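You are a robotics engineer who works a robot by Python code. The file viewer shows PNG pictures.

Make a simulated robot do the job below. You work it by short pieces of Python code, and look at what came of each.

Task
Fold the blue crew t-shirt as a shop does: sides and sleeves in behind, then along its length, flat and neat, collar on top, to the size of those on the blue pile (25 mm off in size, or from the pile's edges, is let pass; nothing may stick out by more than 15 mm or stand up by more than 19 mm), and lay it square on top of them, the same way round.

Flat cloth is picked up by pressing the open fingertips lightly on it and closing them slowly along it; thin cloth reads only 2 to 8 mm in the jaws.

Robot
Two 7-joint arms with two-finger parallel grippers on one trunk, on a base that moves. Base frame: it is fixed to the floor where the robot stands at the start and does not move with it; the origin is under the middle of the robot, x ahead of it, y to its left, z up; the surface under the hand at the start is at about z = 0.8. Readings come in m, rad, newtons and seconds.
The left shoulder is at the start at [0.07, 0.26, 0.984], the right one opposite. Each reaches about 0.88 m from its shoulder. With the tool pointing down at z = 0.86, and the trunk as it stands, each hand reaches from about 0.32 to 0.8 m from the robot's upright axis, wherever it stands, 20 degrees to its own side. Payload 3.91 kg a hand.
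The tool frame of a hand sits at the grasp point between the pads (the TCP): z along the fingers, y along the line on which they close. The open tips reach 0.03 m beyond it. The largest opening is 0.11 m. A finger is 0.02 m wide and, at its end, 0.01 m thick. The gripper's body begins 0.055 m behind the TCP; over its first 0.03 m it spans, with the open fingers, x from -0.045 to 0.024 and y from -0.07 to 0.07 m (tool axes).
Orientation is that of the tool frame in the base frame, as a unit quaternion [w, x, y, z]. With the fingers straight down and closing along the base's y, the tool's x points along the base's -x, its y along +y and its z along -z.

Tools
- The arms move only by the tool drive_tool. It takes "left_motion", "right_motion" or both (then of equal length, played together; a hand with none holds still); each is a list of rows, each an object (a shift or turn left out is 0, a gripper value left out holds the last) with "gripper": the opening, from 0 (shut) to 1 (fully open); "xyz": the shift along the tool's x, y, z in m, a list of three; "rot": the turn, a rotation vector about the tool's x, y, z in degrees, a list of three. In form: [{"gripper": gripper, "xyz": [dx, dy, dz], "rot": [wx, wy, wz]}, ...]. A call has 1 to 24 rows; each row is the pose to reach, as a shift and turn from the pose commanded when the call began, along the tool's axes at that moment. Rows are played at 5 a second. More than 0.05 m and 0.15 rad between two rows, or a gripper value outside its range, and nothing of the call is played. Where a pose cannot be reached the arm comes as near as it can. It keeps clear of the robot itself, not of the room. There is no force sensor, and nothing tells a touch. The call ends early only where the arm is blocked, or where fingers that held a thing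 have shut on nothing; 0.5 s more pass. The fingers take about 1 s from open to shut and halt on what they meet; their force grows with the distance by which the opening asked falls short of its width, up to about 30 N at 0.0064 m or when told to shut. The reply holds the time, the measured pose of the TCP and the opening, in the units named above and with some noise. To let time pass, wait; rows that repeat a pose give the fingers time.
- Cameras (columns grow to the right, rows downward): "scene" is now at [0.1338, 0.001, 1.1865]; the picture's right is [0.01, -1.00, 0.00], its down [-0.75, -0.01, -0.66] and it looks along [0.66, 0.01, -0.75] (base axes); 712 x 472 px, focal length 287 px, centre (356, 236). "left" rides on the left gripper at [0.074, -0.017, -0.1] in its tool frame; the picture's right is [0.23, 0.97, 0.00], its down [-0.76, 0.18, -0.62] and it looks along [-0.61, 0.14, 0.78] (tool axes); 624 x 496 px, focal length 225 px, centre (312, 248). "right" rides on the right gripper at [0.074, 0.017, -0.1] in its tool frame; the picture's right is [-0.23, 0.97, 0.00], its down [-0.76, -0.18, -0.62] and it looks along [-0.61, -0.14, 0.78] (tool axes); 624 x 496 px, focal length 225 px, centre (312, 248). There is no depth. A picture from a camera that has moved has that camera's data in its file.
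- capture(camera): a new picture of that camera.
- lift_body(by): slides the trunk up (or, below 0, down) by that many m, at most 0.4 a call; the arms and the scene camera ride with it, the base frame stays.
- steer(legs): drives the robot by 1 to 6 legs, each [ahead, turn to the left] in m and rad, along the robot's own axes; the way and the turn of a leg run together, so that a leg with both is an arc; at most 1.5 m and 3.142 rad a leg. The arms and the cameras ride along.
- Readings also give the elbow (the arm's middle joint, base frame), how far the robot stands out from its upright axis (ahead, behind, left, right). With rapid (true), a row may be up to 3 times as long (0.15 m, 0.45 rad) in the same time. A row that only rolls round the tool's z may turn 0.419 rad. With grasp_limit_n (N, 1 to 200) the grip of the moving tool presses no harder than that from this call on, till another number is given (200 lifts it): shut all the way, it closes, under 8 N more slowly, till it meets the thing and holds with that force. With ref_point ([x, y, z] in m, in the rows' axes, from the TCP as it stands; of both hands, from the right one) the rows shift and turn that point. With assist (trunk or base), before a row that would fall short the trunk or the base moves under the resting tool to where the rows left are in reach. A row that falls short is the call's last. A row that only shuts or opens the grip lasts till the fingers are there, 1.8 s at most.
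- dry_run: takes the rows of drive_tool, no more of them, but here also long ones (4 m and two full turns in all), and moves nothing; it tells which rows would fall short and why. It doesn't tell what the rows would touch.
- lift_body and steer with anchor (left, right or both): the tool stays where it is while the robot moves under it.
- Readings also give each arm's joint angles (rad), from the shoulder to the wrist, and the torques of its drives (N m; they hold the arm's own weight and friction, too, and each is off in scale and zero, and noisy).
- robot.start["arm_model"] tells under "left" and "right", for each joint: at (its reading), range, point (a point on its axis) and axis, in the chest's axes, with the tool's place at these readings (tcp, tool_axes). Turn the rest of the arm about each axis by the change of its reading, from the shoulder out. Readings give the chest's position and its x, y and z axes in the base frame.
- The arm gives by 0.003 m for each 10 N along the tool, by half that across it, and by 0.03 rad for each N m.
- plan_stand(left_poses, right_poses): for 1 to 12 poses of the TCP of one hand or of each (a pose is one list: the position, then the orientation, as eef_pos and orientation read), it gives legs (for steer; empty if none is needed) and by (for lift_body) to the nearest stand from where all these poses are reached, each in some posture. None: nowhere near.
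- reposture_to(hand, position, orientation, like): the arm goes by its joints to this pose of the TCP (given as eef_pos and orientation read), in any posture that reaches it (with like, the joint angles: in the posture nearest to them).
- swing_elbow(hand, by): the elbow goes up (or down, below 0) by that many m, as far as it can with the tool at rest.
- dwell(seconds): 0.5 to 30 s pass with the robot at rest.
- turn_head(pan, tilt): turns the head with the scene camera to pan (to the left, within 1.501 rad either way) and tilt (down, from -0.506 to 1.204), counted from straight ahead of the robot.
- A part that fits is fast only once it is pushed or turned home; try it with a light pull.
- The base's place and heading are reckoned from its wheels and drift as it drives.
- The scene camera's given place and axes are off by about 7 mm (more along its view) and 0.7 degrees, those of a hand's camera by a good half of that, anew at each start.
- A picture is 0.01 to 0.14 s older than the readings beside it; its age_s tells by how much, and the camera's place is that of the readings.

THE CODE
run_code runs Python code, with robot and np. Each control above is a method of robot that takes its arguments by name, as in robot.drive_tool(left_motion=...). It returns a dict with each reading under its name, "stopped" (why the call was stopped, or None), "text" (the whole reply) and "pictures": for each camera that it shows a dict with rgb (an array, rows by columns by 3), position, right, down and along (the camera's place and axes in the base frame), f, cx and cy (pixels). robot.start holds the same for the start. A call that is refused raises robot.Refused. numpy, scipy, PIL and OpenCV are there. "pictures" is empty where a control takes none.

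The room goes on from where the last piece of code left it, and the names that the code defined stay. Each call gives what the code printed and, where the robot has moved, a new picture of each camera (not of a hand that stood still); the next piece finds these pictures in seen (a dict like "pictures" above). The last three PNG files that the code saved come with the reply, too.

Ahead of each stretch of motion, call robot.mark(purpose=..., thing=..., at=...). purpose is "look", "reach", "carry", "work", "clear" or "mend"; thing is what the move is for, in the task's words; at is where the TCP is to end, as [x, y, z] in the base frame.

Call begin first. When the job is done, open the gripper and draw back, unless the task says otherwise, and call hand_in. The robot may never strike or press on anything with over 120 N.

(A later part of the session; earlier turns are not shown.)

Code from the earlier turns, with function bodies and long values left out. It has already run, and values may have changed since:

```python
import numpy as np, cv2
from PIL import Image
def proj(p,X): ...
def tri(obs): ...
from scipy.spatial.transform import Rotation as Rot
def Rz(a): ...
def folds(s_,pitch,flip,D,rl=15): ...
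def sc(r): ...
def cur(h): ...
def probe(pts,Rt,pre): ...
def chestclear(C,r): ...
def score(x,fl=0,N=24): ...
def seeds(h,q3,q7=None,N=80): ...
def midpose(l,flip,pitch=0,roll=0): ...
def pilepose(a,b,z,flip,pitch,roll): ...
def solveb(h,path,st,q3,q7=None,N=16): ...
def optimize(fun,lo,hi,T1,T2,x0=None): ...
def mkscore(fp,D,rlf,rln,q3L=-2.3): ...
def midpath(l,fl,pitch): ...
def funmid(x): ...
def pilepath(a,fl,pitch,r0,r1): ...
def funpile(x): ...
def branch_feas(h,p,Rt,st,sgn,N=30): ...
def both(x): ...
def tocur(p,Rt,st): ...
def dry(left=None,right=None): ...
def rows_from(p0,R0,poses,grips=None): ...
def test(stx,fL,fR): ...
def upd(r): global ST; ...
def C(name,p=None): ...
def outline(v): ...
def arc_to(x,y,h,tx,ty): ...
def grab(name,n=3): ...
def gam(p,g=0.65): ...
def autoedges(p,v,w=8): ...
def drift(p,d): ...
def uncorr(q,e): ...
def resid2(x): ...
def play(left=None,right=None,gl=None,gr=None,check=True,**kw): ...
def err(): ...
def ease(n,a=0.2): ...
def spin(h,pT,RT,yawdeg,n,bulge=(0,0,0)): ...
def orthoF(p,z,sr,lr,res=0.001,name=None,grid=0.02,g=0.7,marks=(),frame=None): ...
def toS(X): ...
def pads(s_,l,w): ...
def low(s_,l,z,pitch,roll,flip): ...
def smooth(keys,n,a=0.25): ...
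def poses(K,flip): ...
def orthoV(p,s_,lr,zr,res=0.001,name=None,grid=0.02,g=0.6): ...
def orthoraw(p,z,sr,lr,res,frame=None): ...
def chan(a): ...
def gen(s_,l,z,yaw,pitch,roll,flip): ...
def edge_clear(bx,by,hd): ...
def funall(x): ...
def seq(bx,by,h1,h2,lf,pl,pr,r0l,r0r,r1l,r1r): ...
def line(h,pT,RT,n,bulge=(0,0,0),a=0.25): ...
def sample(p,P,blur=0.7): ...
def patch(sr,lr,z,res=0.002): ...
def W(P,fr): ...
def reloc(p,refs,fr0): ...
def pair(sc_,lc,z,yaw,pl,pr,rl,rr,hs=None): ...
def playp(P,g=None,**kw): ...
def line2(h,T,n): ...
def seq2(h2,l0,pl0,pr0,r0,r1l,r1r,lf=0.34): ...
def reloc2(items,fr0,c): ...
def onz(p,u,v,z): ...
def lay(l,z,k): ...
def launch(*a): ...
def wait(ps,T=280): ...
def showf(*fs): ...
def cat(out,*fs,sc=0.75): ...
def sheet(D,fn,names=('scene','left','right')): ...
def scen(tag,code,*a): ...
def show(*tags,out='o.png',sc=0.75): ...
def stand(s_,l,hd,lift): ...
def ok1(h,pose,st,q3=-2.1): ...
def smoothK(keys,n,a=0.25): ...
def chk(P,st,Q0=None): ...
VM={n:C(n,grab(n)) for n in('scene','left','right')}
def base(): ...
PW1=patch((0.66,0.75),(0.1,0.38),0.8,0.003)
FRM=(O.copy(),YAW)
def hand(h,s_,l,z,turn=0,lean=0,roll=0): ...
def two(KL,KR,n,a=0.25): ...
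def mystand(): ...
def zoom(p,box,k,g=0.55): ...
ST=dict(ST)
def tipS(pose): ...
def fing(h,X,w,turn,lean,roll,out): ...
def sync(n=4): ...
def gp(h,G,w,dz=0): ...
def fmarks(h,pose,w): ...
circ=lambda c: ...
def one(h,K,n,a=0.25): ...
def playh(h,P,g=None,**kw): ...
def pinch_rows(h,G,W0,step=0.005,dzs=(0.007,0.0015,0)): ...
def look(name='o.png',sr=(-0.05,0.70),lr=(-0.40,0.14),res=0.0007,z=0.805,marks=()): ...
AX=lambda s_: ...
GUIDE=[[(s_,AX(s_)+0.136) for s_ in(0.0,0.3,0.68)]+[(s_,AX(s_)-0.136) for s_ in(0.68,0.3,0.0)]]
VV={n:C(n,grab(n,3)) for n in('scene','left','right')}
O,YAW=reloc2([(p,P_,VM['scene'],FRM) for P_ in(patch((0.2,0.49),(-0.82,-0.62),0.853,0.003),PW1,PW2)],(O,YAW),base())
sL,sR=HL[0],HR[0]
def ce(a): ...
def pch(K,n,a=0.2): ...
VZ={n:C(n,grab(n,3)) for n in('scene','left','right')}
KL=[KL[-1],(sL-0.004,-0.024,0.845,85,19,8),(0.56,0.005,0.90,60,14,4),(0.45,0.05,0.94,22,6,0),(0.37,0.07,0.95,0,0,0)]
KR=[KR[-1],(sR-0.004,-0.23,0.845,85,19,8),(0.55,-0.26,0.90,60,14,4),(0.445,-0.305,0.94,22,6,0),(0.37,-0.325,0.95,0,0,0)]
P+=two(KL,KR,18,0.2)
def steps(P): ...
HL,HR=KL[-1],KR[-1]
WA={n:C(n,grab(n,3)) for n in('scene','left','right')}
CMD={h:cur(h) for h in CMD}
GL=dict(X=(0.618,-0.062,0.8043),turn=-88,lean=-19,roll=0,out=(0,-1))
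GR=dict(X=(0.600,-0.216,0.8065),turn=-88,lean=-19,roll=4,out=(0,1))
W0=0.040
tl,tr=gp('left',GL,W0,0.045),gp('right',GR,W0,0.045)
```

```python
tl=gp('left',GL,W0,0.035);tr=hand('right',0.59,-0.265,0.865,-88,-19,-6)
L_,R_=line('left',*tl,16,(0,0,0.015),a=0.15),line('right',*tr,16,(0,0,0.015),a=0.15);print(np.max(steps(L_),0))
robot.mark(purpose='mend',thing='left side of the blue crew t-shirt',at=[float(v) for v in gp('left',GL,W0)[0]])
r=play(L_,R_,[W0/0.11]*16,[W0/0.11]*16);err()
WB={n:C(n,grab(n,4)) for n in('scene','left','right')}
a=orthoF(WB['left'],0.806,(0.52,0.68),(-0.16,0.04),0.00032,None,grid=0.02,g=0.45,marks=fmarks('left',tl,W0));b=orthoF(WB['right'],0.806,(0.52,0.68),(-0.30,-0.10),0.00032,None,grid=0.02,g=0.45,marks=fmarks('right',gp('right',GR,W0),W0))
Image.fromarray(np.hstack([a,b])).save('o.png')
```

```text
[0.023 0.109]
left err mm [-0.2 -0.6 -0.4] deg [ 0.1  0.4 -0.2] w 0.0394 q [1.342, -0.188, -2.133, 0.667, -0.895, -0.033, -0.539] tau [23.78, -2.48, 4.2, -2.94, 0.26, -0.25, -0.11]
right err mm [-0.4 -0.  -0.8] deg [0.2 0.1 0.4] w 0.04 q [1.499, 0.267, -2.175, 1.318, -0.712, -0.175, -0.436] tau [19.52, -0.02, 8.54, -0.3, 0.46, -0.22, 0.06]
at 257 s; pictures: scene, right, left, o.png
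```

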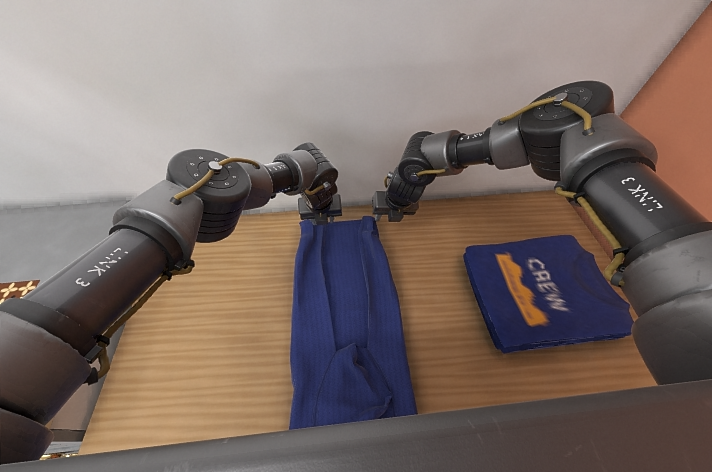

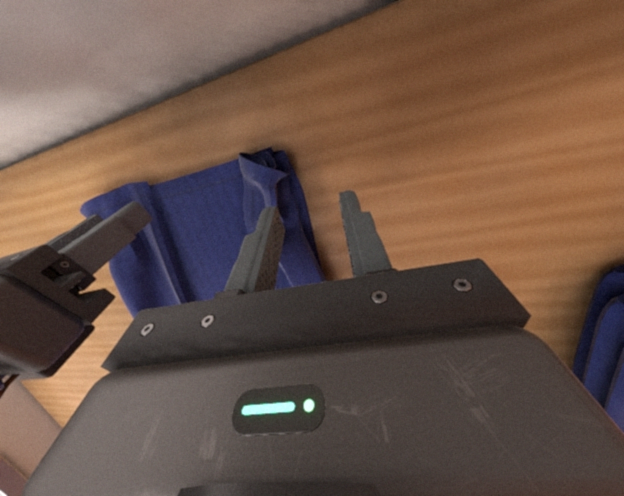

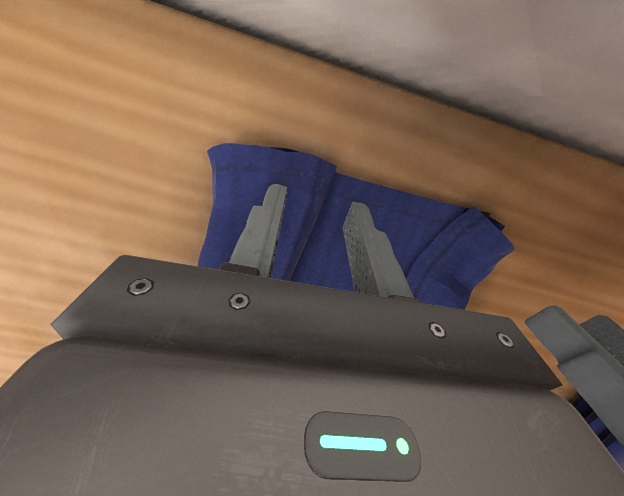

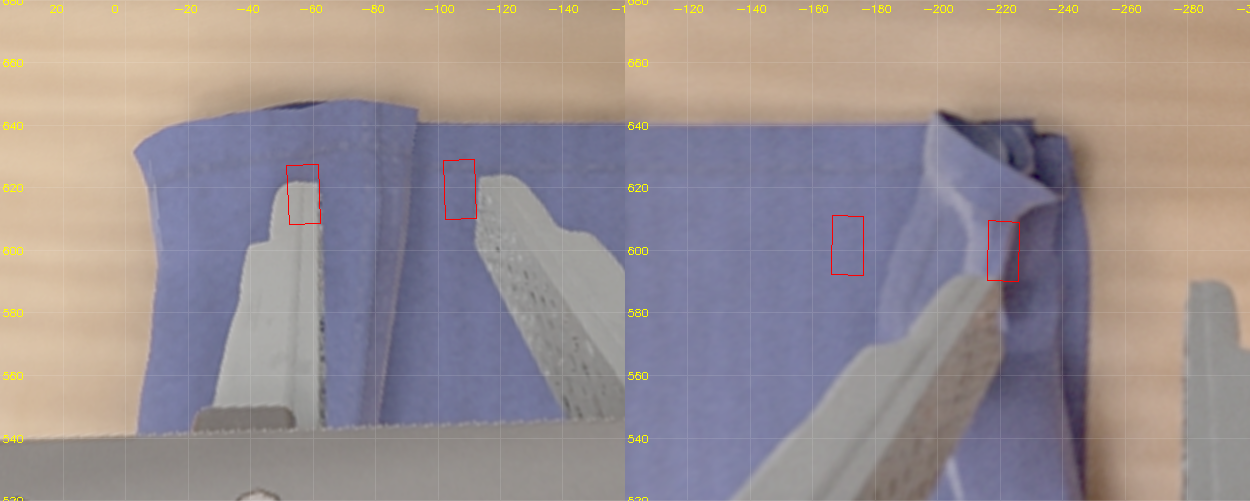

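```python
GL['X']=(0.622,-0.065,0.8044)
P,g=pinch_rows('left',GL,W0,dzs=(0.02,0.008,0.002,0))
r=playh('left',P,g);err();w=ST['left_grip_width']
if w>0.0012:
    t=tipS(CMD['left']);K=[(t[0],t[1],0.8044,-88,-19,0),(0.62,-0.062,0.835,-88,-19,-2),(0.615,-0.035,0.868,-88,-19,-6),(0.61,-0.008,0.88,-88,-19,-10)]
    P=one('left',K,8,0.3);r=playh('left',P);HL=K[-1];err()
```

```text
left err mm [-0.6 -1.3 -0.1] deg [ 0.   0.1 -0.2] w 0.0023 q [1.257, -0.215, -2.176, 0.515, -0.829, 0.009, -0.607] tau [22.75, -2.6, 2.95, -4.15, 0.09, -0.22, -0.08]
right err mm [-0.6 -0.1 -0.4] deg [0.2 0.1 0.3] w 0.04 q [1.499, 0.267, -2.175, 1.318, -0.714, -0.176, -0.435] tau [19.07, 0.0, 8.74, -0.9, 0.42, -0.11, 0.09]
left err mm [-0.1 -0.1 -1.1] deg [-0.   0.6 -0.2] w 0.0023 q [1.442, 0.213, -2.0, 1.185, -0.791, -0.147, -0.513] tau [24.15, -1.4, 6.61, -1.89, 0.61, -0.32, -0.04]
right err mm [-0.3 -0.  -0.6] deg [0.2 0.1 0.3] w 0.04 q [1.499, 0.267, -2.175, 1.318, -0.714, -0.175, -0.435] tau [19.22, -0.74, 8.33, -0.63, 0.34, -0.19, 0.04]
at 261 s; pictures: scene, left
```

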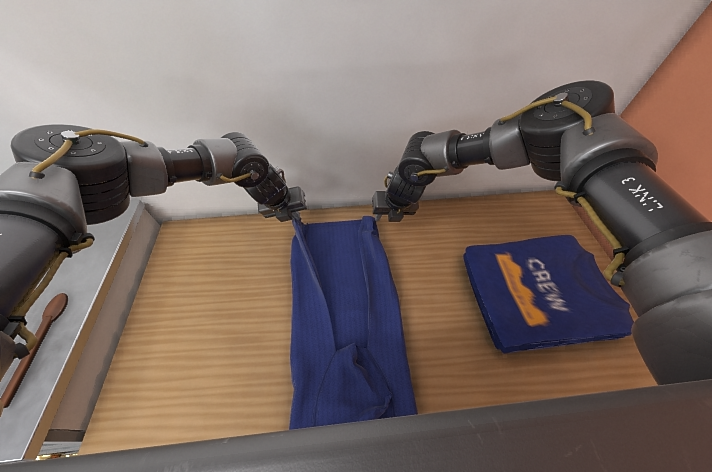

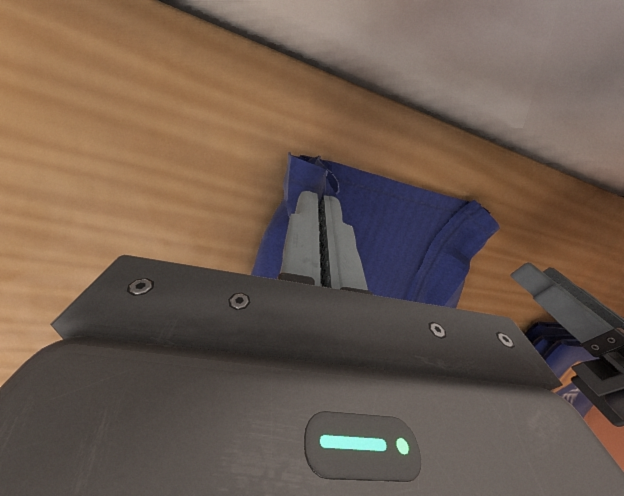

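```python
WC={n:C(n,grab(n,4)) for n in('scene','left','right')}
a=orthoF(WC['left'],0.803,(0.52,0.68),(-0.28,0.06),0.00027,None,grid=0.02,g=0.45)
Image.fromarray(np.vstack([a,cv2.resize(np.hstack([zoom(WC['left'],(240,130,400,260),4,0.45),zoom(WC['right'],(60,130,320,260),4,0.45)]),(a.shape[1],390))])).save('o.png')
for nm,obs in(('Rcorner',[(WB['right'],240,154),(WB['left'],470,208)]),):
    X,e=tri(obs);print(nm,toS(X),e)
```

```text
Rcorner [ 0.643 -0.204  0.814] [array([0.2, 0.5]), array([ 0.3, -0.5])]
at 262 s; pictures: o.png
```

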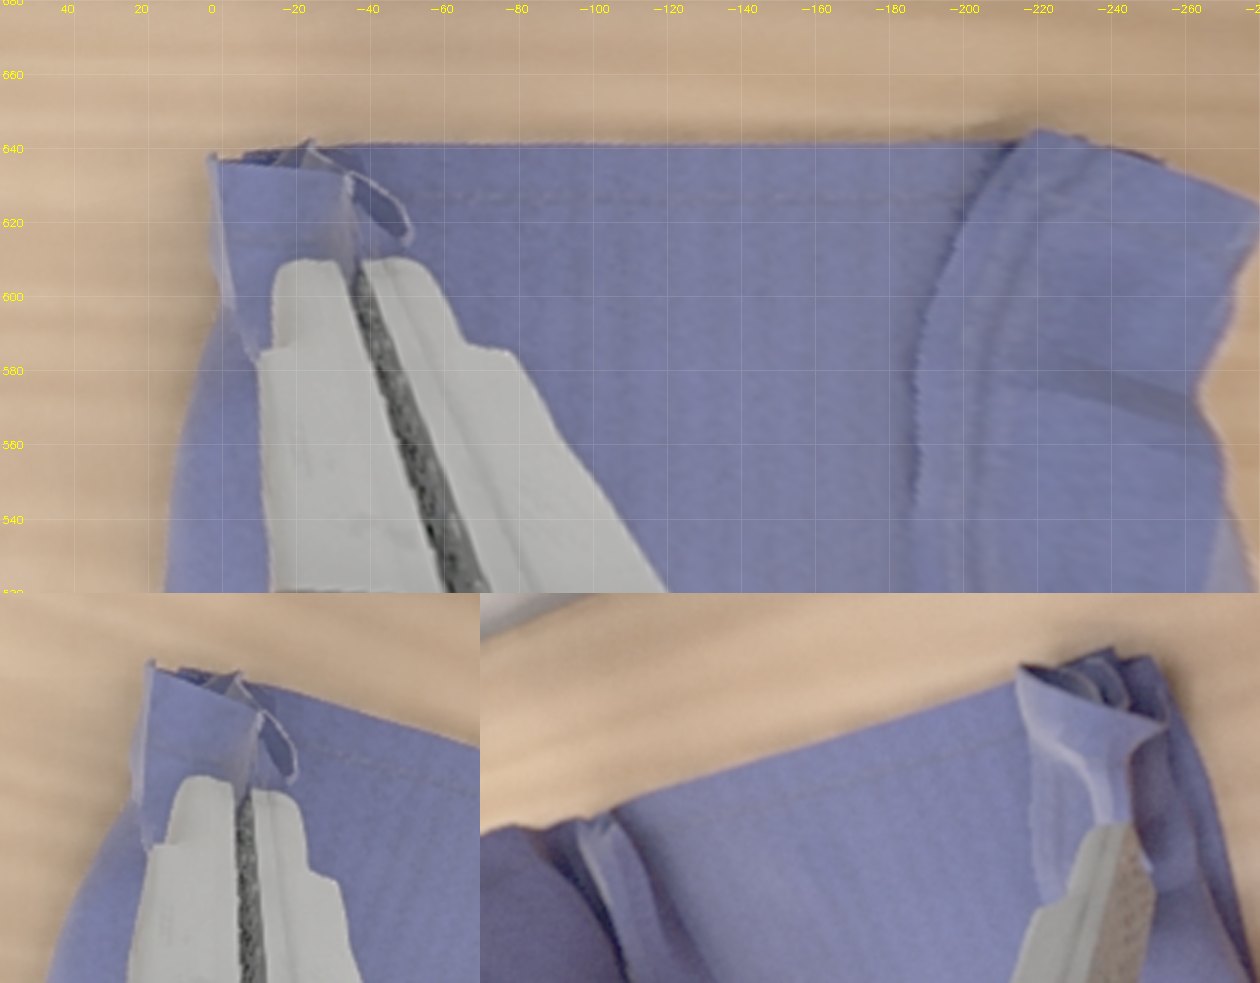

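```python
K=[HL,(0.603,0.02,0.885,-88,-19,-14),(0.601,0.04,0.882,-88,-19,-16),(0.608,0.0,0.888,-88,-19,-10),(0.616,-0.045,0.872,-88,-19,-5),(0.62,-0.075,0.845,-88,-19,-3),(0.621,-0.088,0.82,-88,-19,-2)]
P=[hand('left',*k) for k in pch(K,16,0.15)]
r=playh('left',P);HL=K[-1];err()
WC={n:C(n,grab(n,4)) for n in('scene','left','right')}
a=orthoF(WC['left'],0.805,(0.52,0.68),(-0.28,0.06),0.00027,None,grid=0.02,g=0.45);b=orthoF(WC['right'],0.805,(0.52,0.68),(-0.28,0.06),0.00027,None,grid=0.02,g=0.45)
Image.fromarray(np.vstack([a,b])).save('o.png');orthoF(WC['scene'],0.805,(0.1,0.71),(-0.38,0.12),0.0008,'o2.png',grid=0.02,g=0.5,marks=GUIDE);
```

```text
left err mm [-0.8 -0.3 -0.6] deg [-0.3  0.2 -0.1] w 0.0023 q [1.281, -0.195, -2.089, 0.579, -0.848, -0.04, -0.607] tau [23.51, -3.99, 3.53, -3.39, 0.53, -0.25, -0.23]
right err mm [-0.2  0.1 -0.6] deg [0.2 0.1 0.3] w 0.04 q [1.499, 0.267, -2.175, 1.318, -0.714, -0.176, -0.435] tau [18.82, -0.08, 8.64, -0.99, 0.39, -0.12, 0.02]
at 266 s; pictures: scene, left, o.png, o2.png
```

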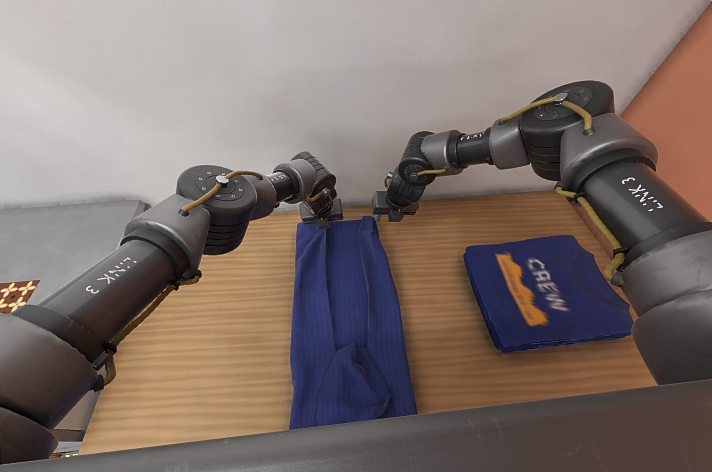

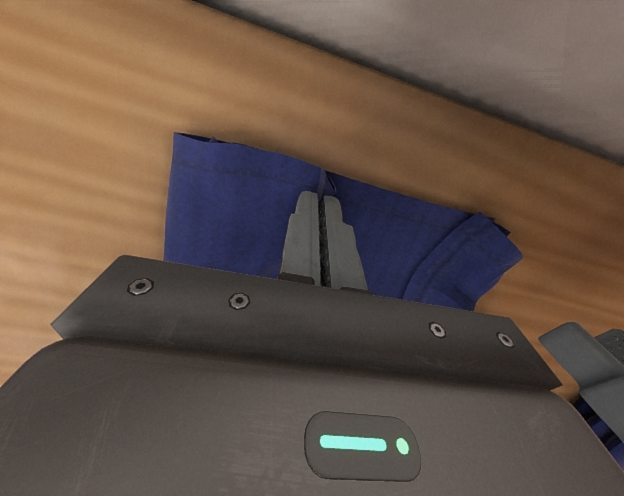

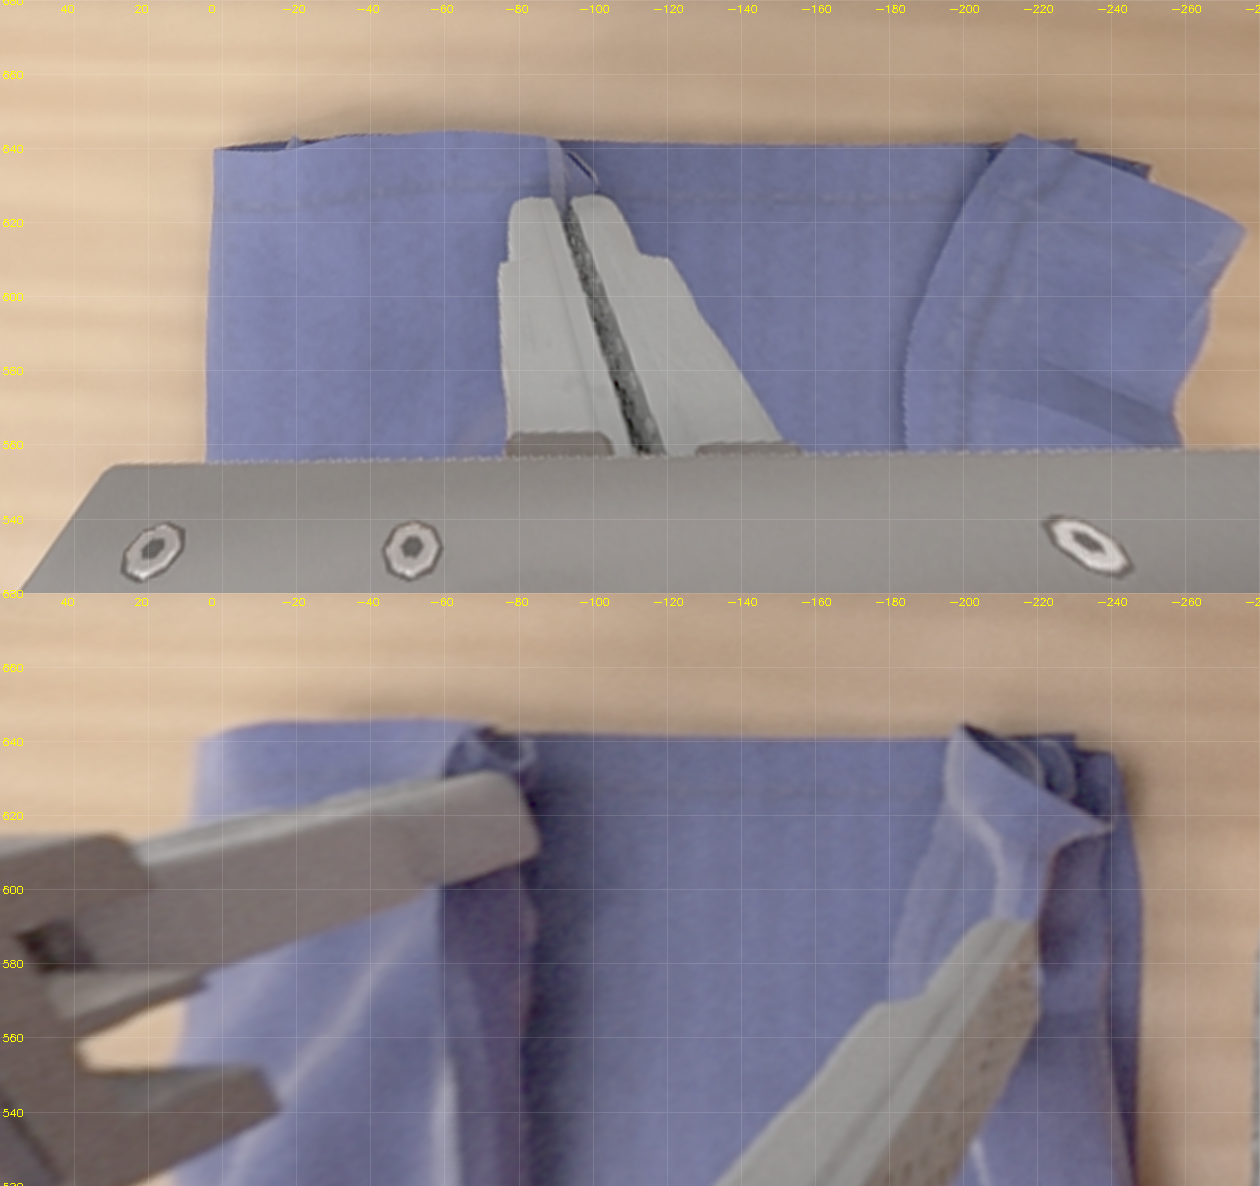

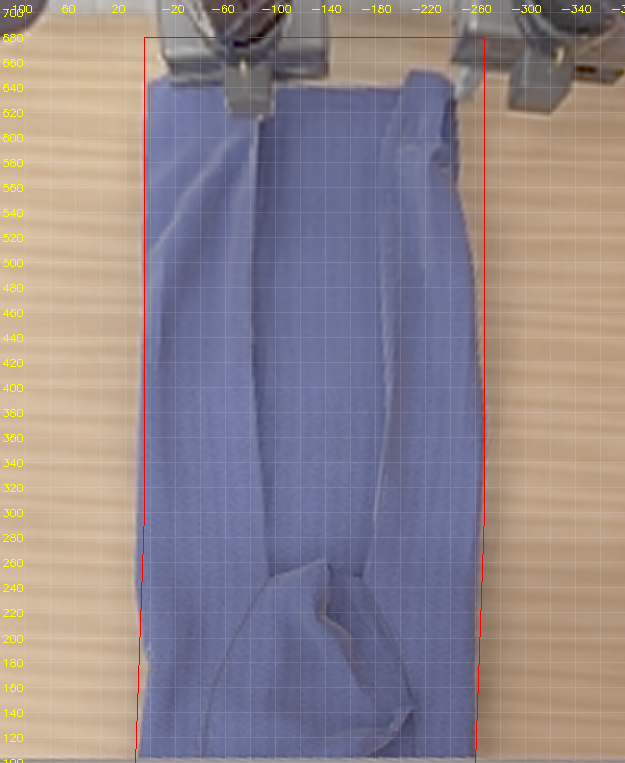

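```python
K=[HL,(0.624,-0.093,0.812,-88,-19,0)];P=one('left',K,2,0.5);P+=[P[-1]]*2
K=[K[-1],(0.622,-0.095,0.84,-88,-19,0),(0.58,-0.05,0.90,-88,-14,0),(0.47,0.02,0.93,-88,-6,0)];P+=one('left',K,11,0.3);HL=K[-1]
GR=dict(X=(0.604,-0.213,0.8062),turn=-88,lean=-19,roll=3,out=(0,1));tr=gp('right',GR,W0,0.04)
R_=[CMD['right']]*8+line('right',*tr,7)
r=play(P,R_,[0,0,0.13,0.26]+[0.36]*11,None)
P,g=pinch_rows('right',GR,W0,dzs=(0.022,0.009,0.002,0))
robot.mark(purpose='mend',thing='right side of the blue crew t-shirt',at=[float(v) for v in P[-1][0]])
r=playh('right',P,g);err();w=ST['right_grip_width']
if w>0.0012:
    t=tipS(CMD['right']);K=[(t[0],t[1],0.8062,-88,-19,3),(0.603,-0.215,0.84,-88,-19,0),(0.598,-0.24,0.872,-88,-19,-6),(0.592,-0.268,0.882,-88,-19,-11)]
    P=one('right',K,8,0.3);r=playh('right',P);HR=K[-1];err()
WC={n:C(n,grab(n,4)) for n in('scene','left','right')}
a=orthoF(WC['right'],0.803,(0.52,0.68),(-0.32,0.02),0.00027,'o.png',grid=0.02,g=0.45);orthoF(WC['scene'],0.805,(0.1,0.71),(-0.38,0.12),0.0008,'o2.png',grid=0.02,g=0.5,marks=GUIDE);
```

```text
left err mm [-1.   0.3 -0.4] deg [ 0.1  0.2 -0.1] w 0.0394 q [1.529, 0.3, -1.88, 1.67, -1.237, -0.171, -0.176] tau [22.5, -0.63, 7.11, -1.28, -0.04, -0.2, -0.12]
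right err mm [-0.7  1.5  0.8] deg [ 0.2  0.1 -0.2] w 0.0026 q [1.314, -0.026, -2.108, 0.857, -0.869, -0.178, -0.553] tau [18.25, -0.04, 5.24, -1.15, -0.11, -0.26, 0.06]
left err mm [-0.6  0.  -0.6] deg [ 0.1  0.2 -0.1] w 0.0394 q [1.529, 0.3, -1.88, 1.67, -1.237, -0.171, -0.176] tau [22.46, -0.3, 7.18, -1.22, -0.14, -0.12, -0.16]
right err mm [-0.2  0.3 -0.1] deg [0.1 0.3 0.1] w 0.0026 q [1.447, 0.377, -1.981, 1.353, -0.764, -0.199, -0.546] tau [18.47, -0.73, 9.53, -0.33, 0.55, -0.15, 0.06]
at 275 s; pictures: scene, right, left, o.png, o2.png
```

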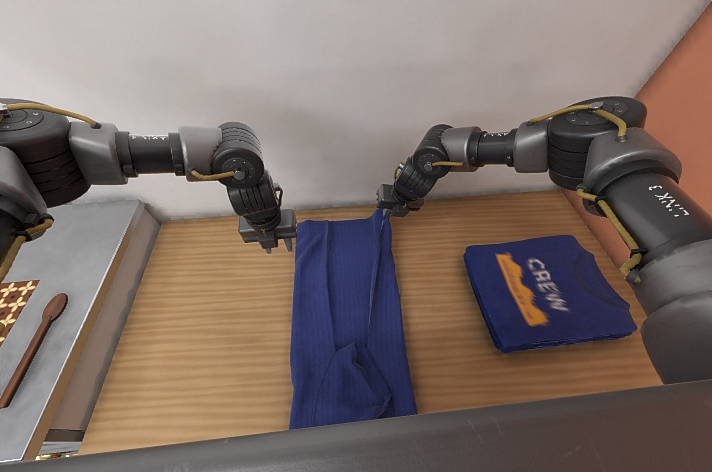

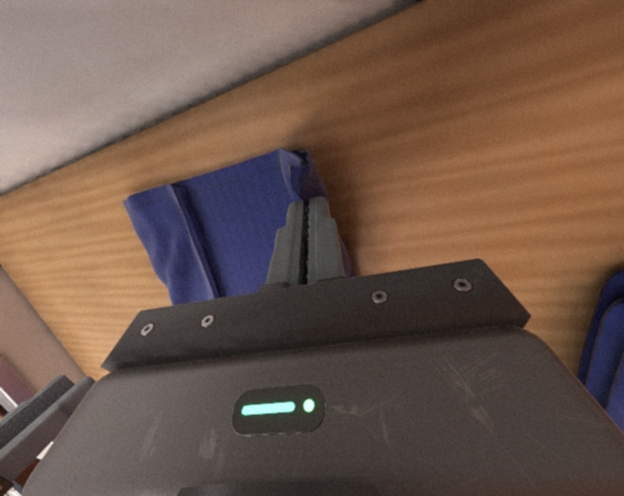

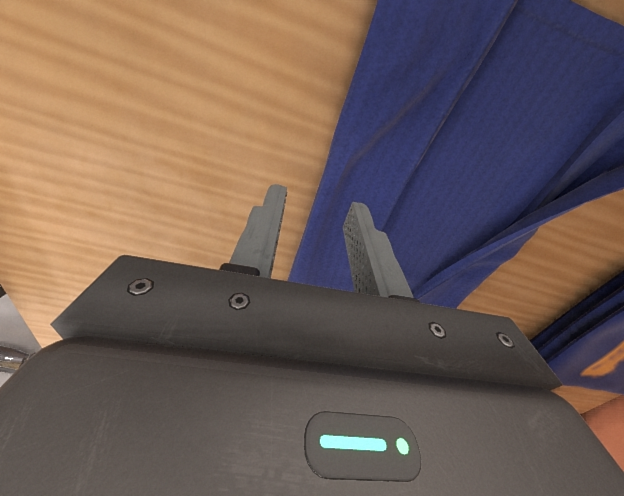

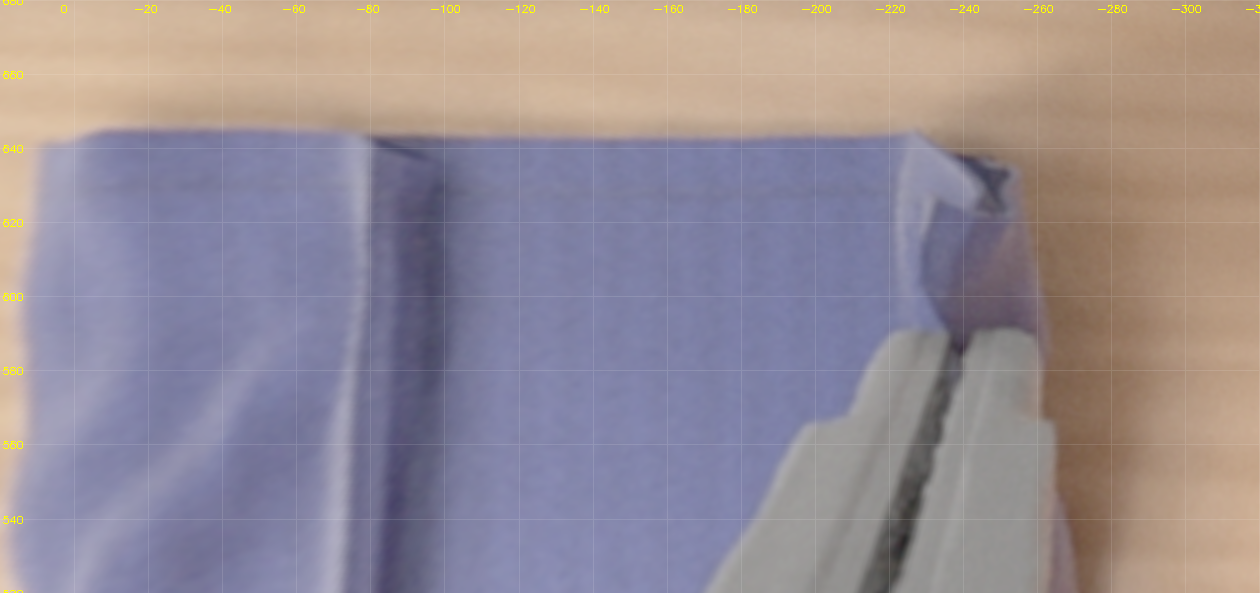

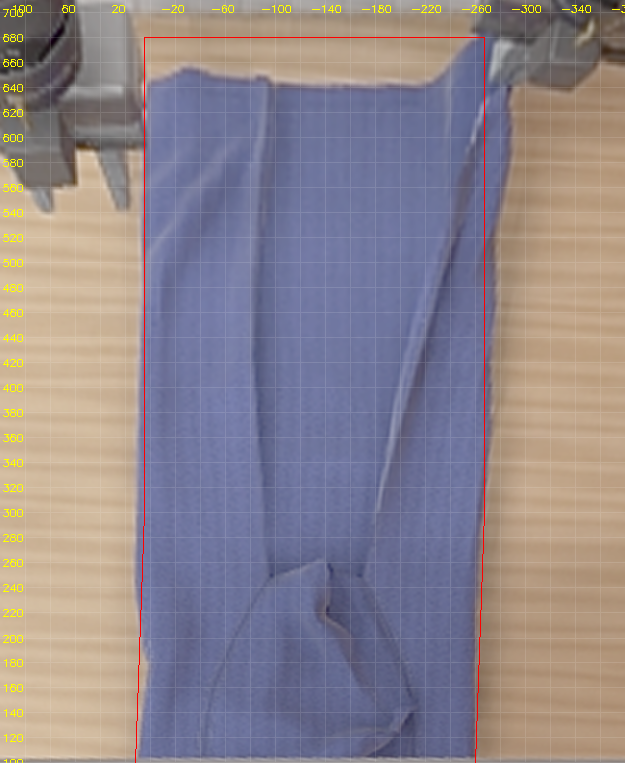

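```python
K=[HR,(0.587,-0.288,0.886,-88,-19,-14),(0.585,-0.303,0.883,-88,-19,-16),(0.592,-0.262,0.889,-88,-19,-10),(0.60,-0.218,0.873,-88,-19,-5),(0.604,-0.188,0.846,-88,-19,-3),(0.606,-0.174,0.82,-88,-19,-1)]
P=[hand('right',*k) for k in pch(K,16,0.15)]
r=playh('right',P);HR=K[-1];err()
WC={n:C(n,grab(n,4)) for n in('scene','left','right')}
a=orthoF(WC['right'],0.805,(0.52,0.68),(-0.32,0.02),0.00027,'o.png',grid=0.02,g=0.45);orthoF(WC['scene'],0.805,(0.1,0.71),(-0.38,0.12),0.0008,'o2.png',grid=0.02,g=0.5,marks=GUIDE);
```

```text
left err mm [-0.6 -0.1 -0.6] deg [ 0.1  0.2 -0.2] w 0.0394 q [1.531, 0.3, -1.88, 1.67, -1.237, -0.171, -0.176] tau [22.23, -0.55, 7.0, -1.88, -0.02, -0.09, -0.16]
right err mm [-0.5  0.8 -0.3] deg [0.2 0.3 0.1] w 0.0026 q [1.323, -0.047, -2.059, 0.852, -0.86, -0.161, -0.552] tau [19.45, -1.58, 6.0, -1.37, 0.27, -0.13, -0.01]
at 279 s; pictures: scene, right, o.png, o2.png
```

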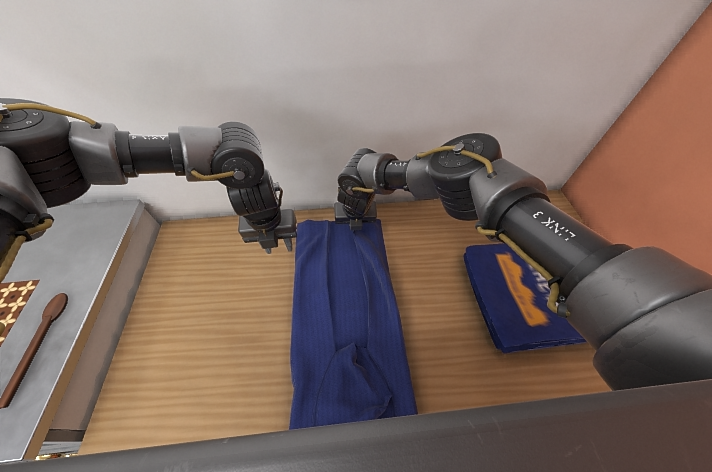

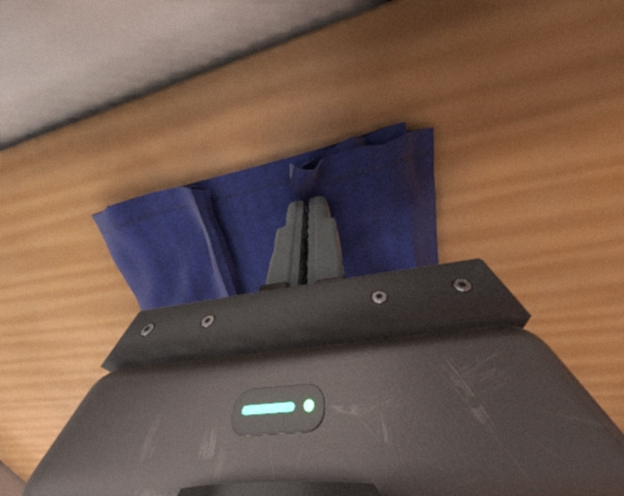

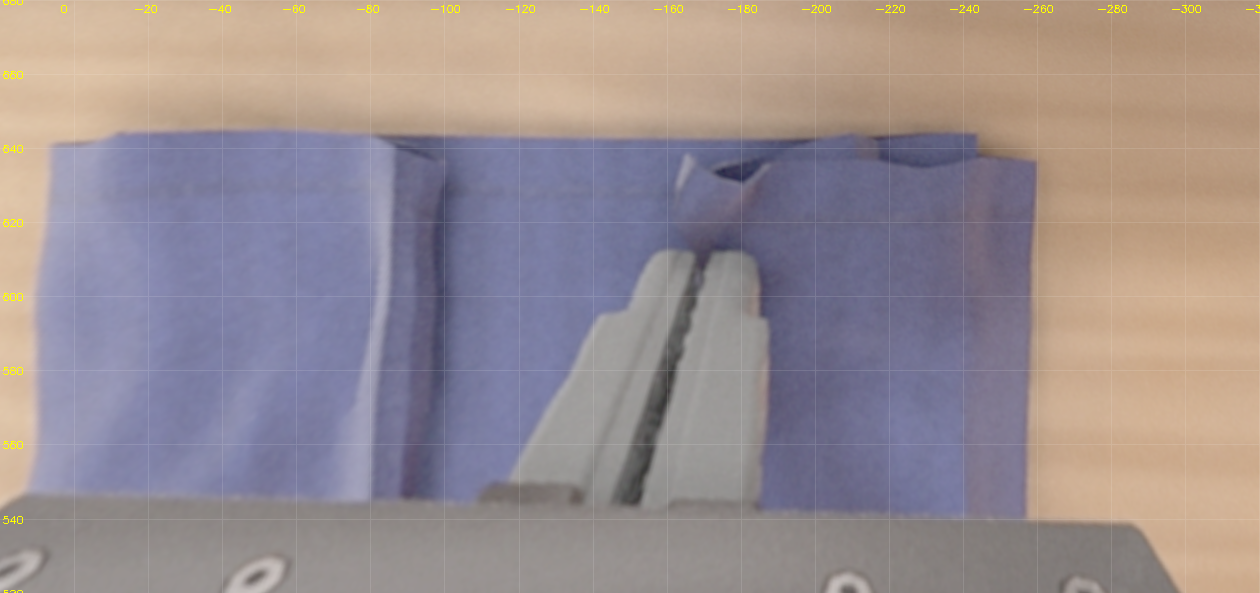

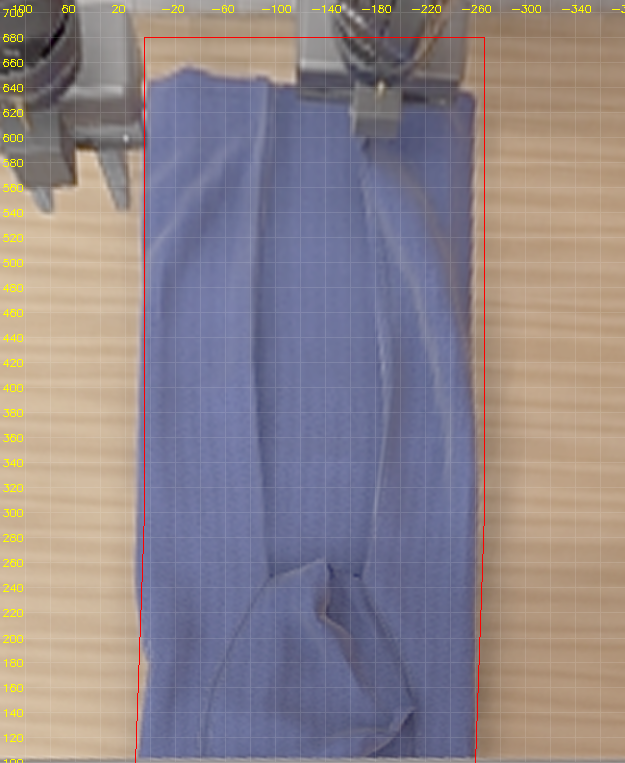

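```python
K=[HR,(0.615,-0.171,0.812,-88,-19,0)];P=one('right',K,3,0.4);P+=[P[-1]]*2
K=[K[-1],(0.613,-0.169,0.84,-88,-19,0),(0.55,-0.215,0.90,-88,-12,0),(0.36,-0.30,0.93,-88,-2,0)];P+=one('right',K,14,0.3);HR=K[-1]
KL=[HL,(0.36,0.045,0.93,-88,-2,0)];PL=[CMD['left']]*11+one('left',KL,8,0.3);HL=KL[-1]
r=play(PL,P,None,[0,0,0,0.13,0.26]+[0.36]*14);err()
WD={n:C(n,grab(n,4)) for n in('scene','left','right')}
orthoF(WD['scene'],0.805,(0.1,0.71),(-0.38,0.12),0.0007,'o2.png',grid=0.02,g=0.5,marks=GUIDE);
```

```text
left err mm [-0.5  0.1  0.1] deg [ 0.2  0.3 -0.1] w 0.0394 q [1.541, 0.379, -1.955, 2.066, -1.239, -0.239, 0.122] tau [19.83, -0.95, 5.97, -0.49, -0.11, -0.1, -0.13]
right err mm [-0.5  0.3  0.4] deg [ 0.3 -0.2  0.2] w 0.0394 q [1.532, 0.478, -1.948, 2.103, -1.239, -0.265, 0.052] tau [15.47, 0.54, 9.12, 1.11, -0.1, 0.09, 0.0]
at 284 s; pictures: scene, right, left, o2.png
```

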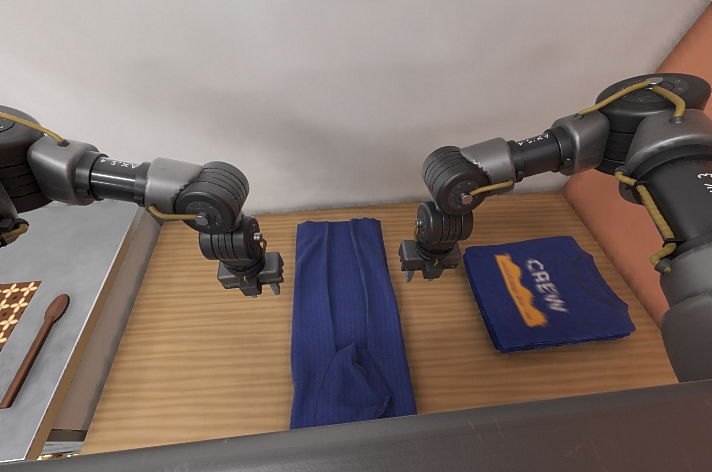

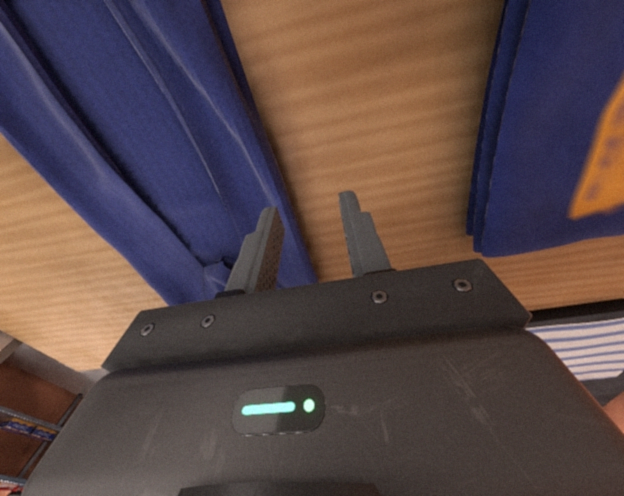

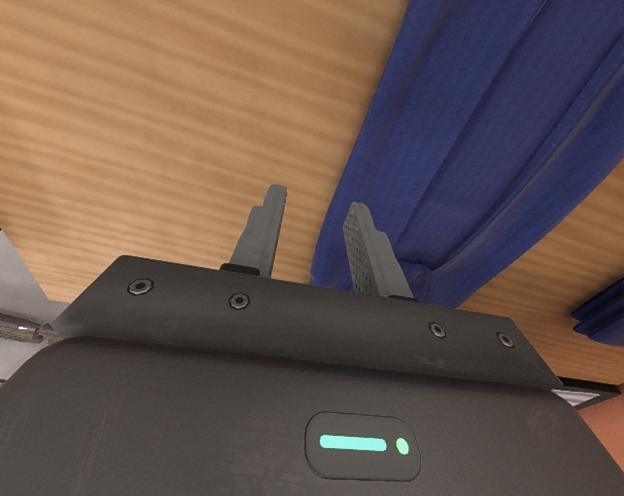

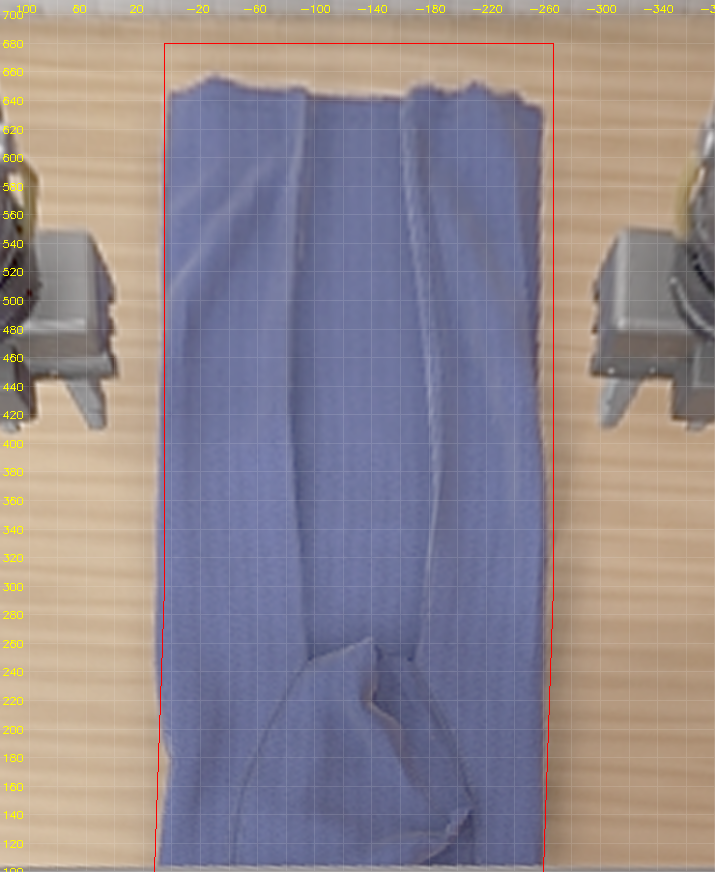

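```python
WD['scene']=C('scene',grab('scene',8))
O,YAW=reloc2([(WD['scene'],patch((0.2,0.49),(-0.82,-0.52),0.853,0.003),VM['scene'],FRM),(WD['scene'],patch((0.66,0.75),(-0.3,0.05),0.8,0.003),VZ['scene'],(O,YAW))][:1],(O,YAW),base()) if False else (O,YAW)
FRD=(O.copy(),YAW)
robot.mark(purpose='reach',thing='shoulders of the blue crew t-shirt',at=[float(v) for v in hand('left',0.025,-0.01,0.804,-88,0,0)[0]])
r=upd(robot.steer(legs=[[-0.25,0]]));print(r['stopped'],toS(base()));CMD={h:cur(h) for h in CMD}
WE={n:C(n,grab(n,8 if n=='scene' else 4)) for n in('scene','left','right')}
O,YAW=reloc2([(WE['scene'],P_,VV['scene'],(np.array([0.370,-0.037,0]),4.4014)) for P_ in(patch((0.2,0.35),(-0.82,-0.62),0.853,0.003),PW1,patch((0.66,0.75),(-0.55,-0.3),0.8,0.003),patch((-0.04,0.03),(-0.3,0.2),0.8,0.003))],(O,YAW),base());print(O,YAW,toS(base()));FRE=(O.copy(),YAW)
orthoF(WE['scene'],0.805,(-0.06,0.70),(-0.40,0.14),0.0007,'o.png',grid=0.02,g=0.5,marks=GUIDE);
```

```text
None [-0.305 -0.112  0.   ]
[0.846 0.032 0.451 0.99 ]
[ 1.145 -3.425  1.821]
[ 0.367 -0.037  0.   ] 4.4772045356942085 [-0.306 -0.108  0.   ]
at 286 s; pictures: scene, right, left, o.png
```

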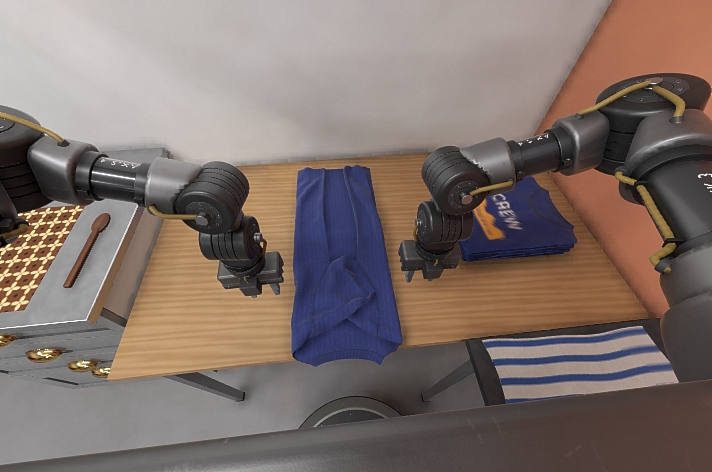

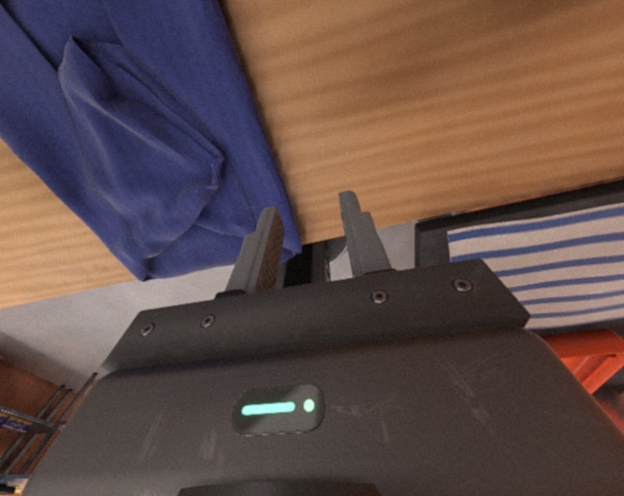

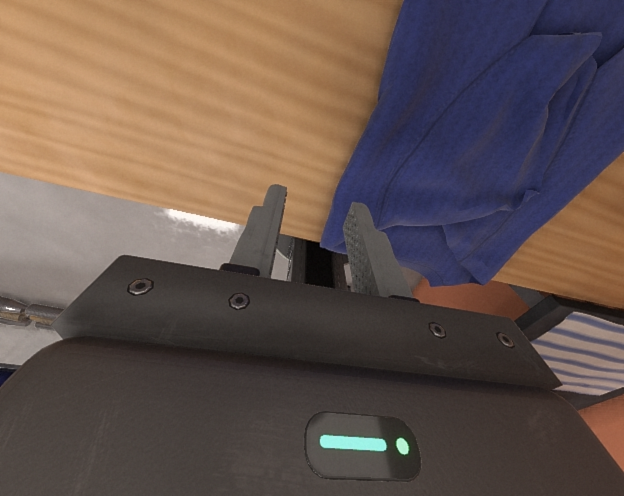

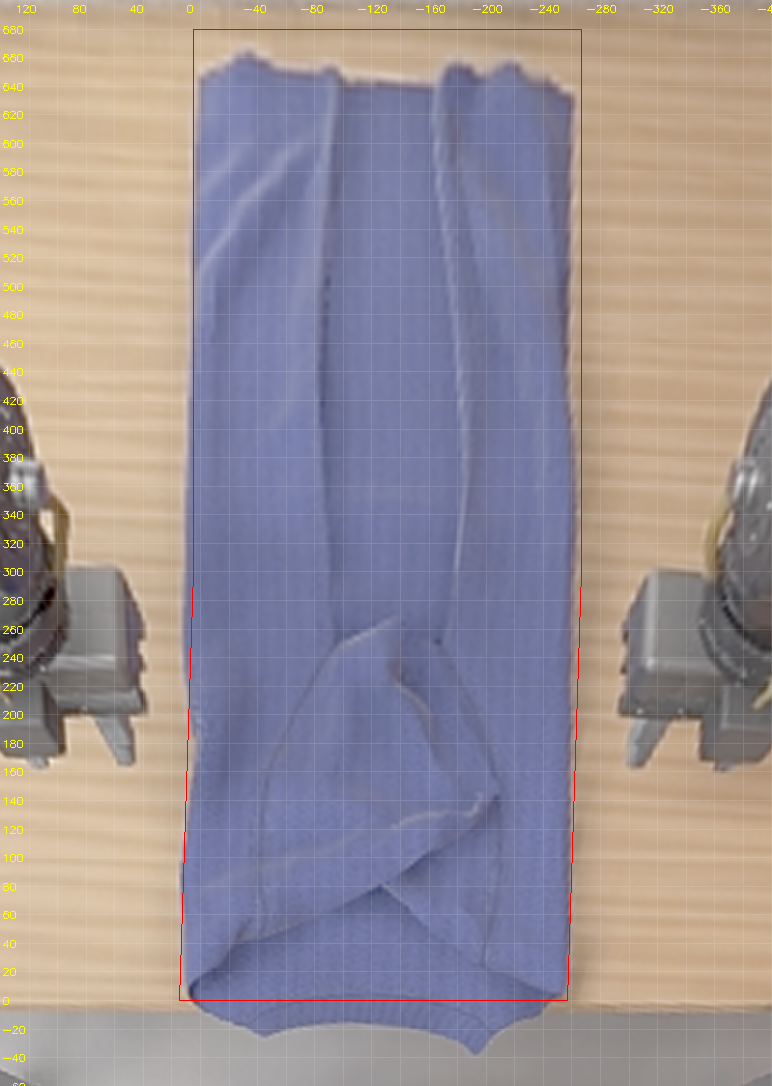

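```python
from scipy.ndimage import gaussian_filter
def hmap(pics,sr,lr,zs,res=0.0015,sig=5,frames=None):
    ss=np.arange(sr[1],sr[0],-res)-res/2;ls=np.arange(lr[1],lr[0],-res)-res/2;A,B=np.meshgrid(ss,ls,indexing='ij');out=[]
    for z in zs:
        I=[];M=[]
        for k,p in enumerate(pics):
            o,yw=(O,YAW) if frames is None else frames[k]
            P=np.stack([A,B,np.zeros_like(A)],-1)@Rz(yw).T+np.array([o[0],o[1],z]);uv=proj(p,P).astype(np.float32)
            a=cv2.remap(p['rgb'].astype(np.float32),uv[...,0]-0.5,uv[...,1]-0.5,cv2.INTER_LINEAR);m=((a[...,2]>a[...,0]*1.3)|((a[...,0]>a[...,2]*1.3))).astype(float)*(a.sum(-1)>20)
            g=np.log(a.sum(-1)+10);g=gaussian_filter(g,0.8)-gaussian_filter(g,4);I.append(g);M.append(gaussian_filter(m,sig)>0.9)
        num=0;den=0
        for i in range(len(I)):
            for j in range(i):
                c=gaussian_filter(I[i]*I[j],sig)/np.sqrt(gaussian_filter(I[i]**2,sig)*gaussian_filter(I[j]**2,sig)+1e-9);w=M[i]&M[j];num=num+c*w;den=den+w
        out.append(num/np.maximum(den,1))
    out=np.array(out);return np.array(zs)[out.argmax(0)],out.max(0),ss,ls
def hshow(Z,Q,ss,ls,z0,name,bg=None,top=0.04,thr=0.45,k=4):
    c=cv2.applyColorMap((np.clip((Z-z0)/top,0,1)*255).astype(np.uint8),cv2.COLORMAP_TURBO)[...,::-1].copy();c[Q<thr]=90
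    c=cv2.resize(c,None,fx=k,fy=k,interpolation=cv2.INTER_NEAREST);st=int(round(0.021/abs(ss[1]-ss[0])))
    for i in range(st//2,len(ss),st):
        for j in range(st//2,len(ls),st):
            if Q[i,j]>=thr:cv2.putText(c,'%d'%round((Z[i,j]-z0)*1e3),(j*k-8,i*k+4),0,0.42,(255,255,255),2);cv2.putText(c,'%d'%round((Z[i,j]-z0)*1e3),(j*k-8,i*k+4),0,0.42,(0,0,0),1)
    if bg is not None:c=np.hstack([c,cv2.resize(bg,c.shape[1::-1])])
    Image.fromarray(c).save(name)
sr,lr=(-0.02,0.34),(-0.28,0.03)
Z,Q,ss,ls=hmap([WE['left'],WE['right'],WE['scene']],sr,lr,np.arange(0.798,0.855,0.001))
hshow(Z,Q,ss,ls,0.8,'o.png',orthoF(WE['scene'],0.815,sr,lr,0.0005,None,g=0.45),k=3)
for nm,obs in(('underarm',[(WE['left'],601,34),(WE['right'],71,37)]),('tip',[(WE['left'],540,194),(WE['right'],224,156)])):
    X,e=tri(obs);print(nm,toS(X),e)
```

```text
underarm [ 0.258 -0.14   0.822] [array([-0.7,  0.8]), array([-0.7, -0.8])]
tip [ 0.142 -0.211  0.817] [array([ 0.4, -0.5]), array([0.3, 0.6])]
at 286 s; pictures: o.png
```

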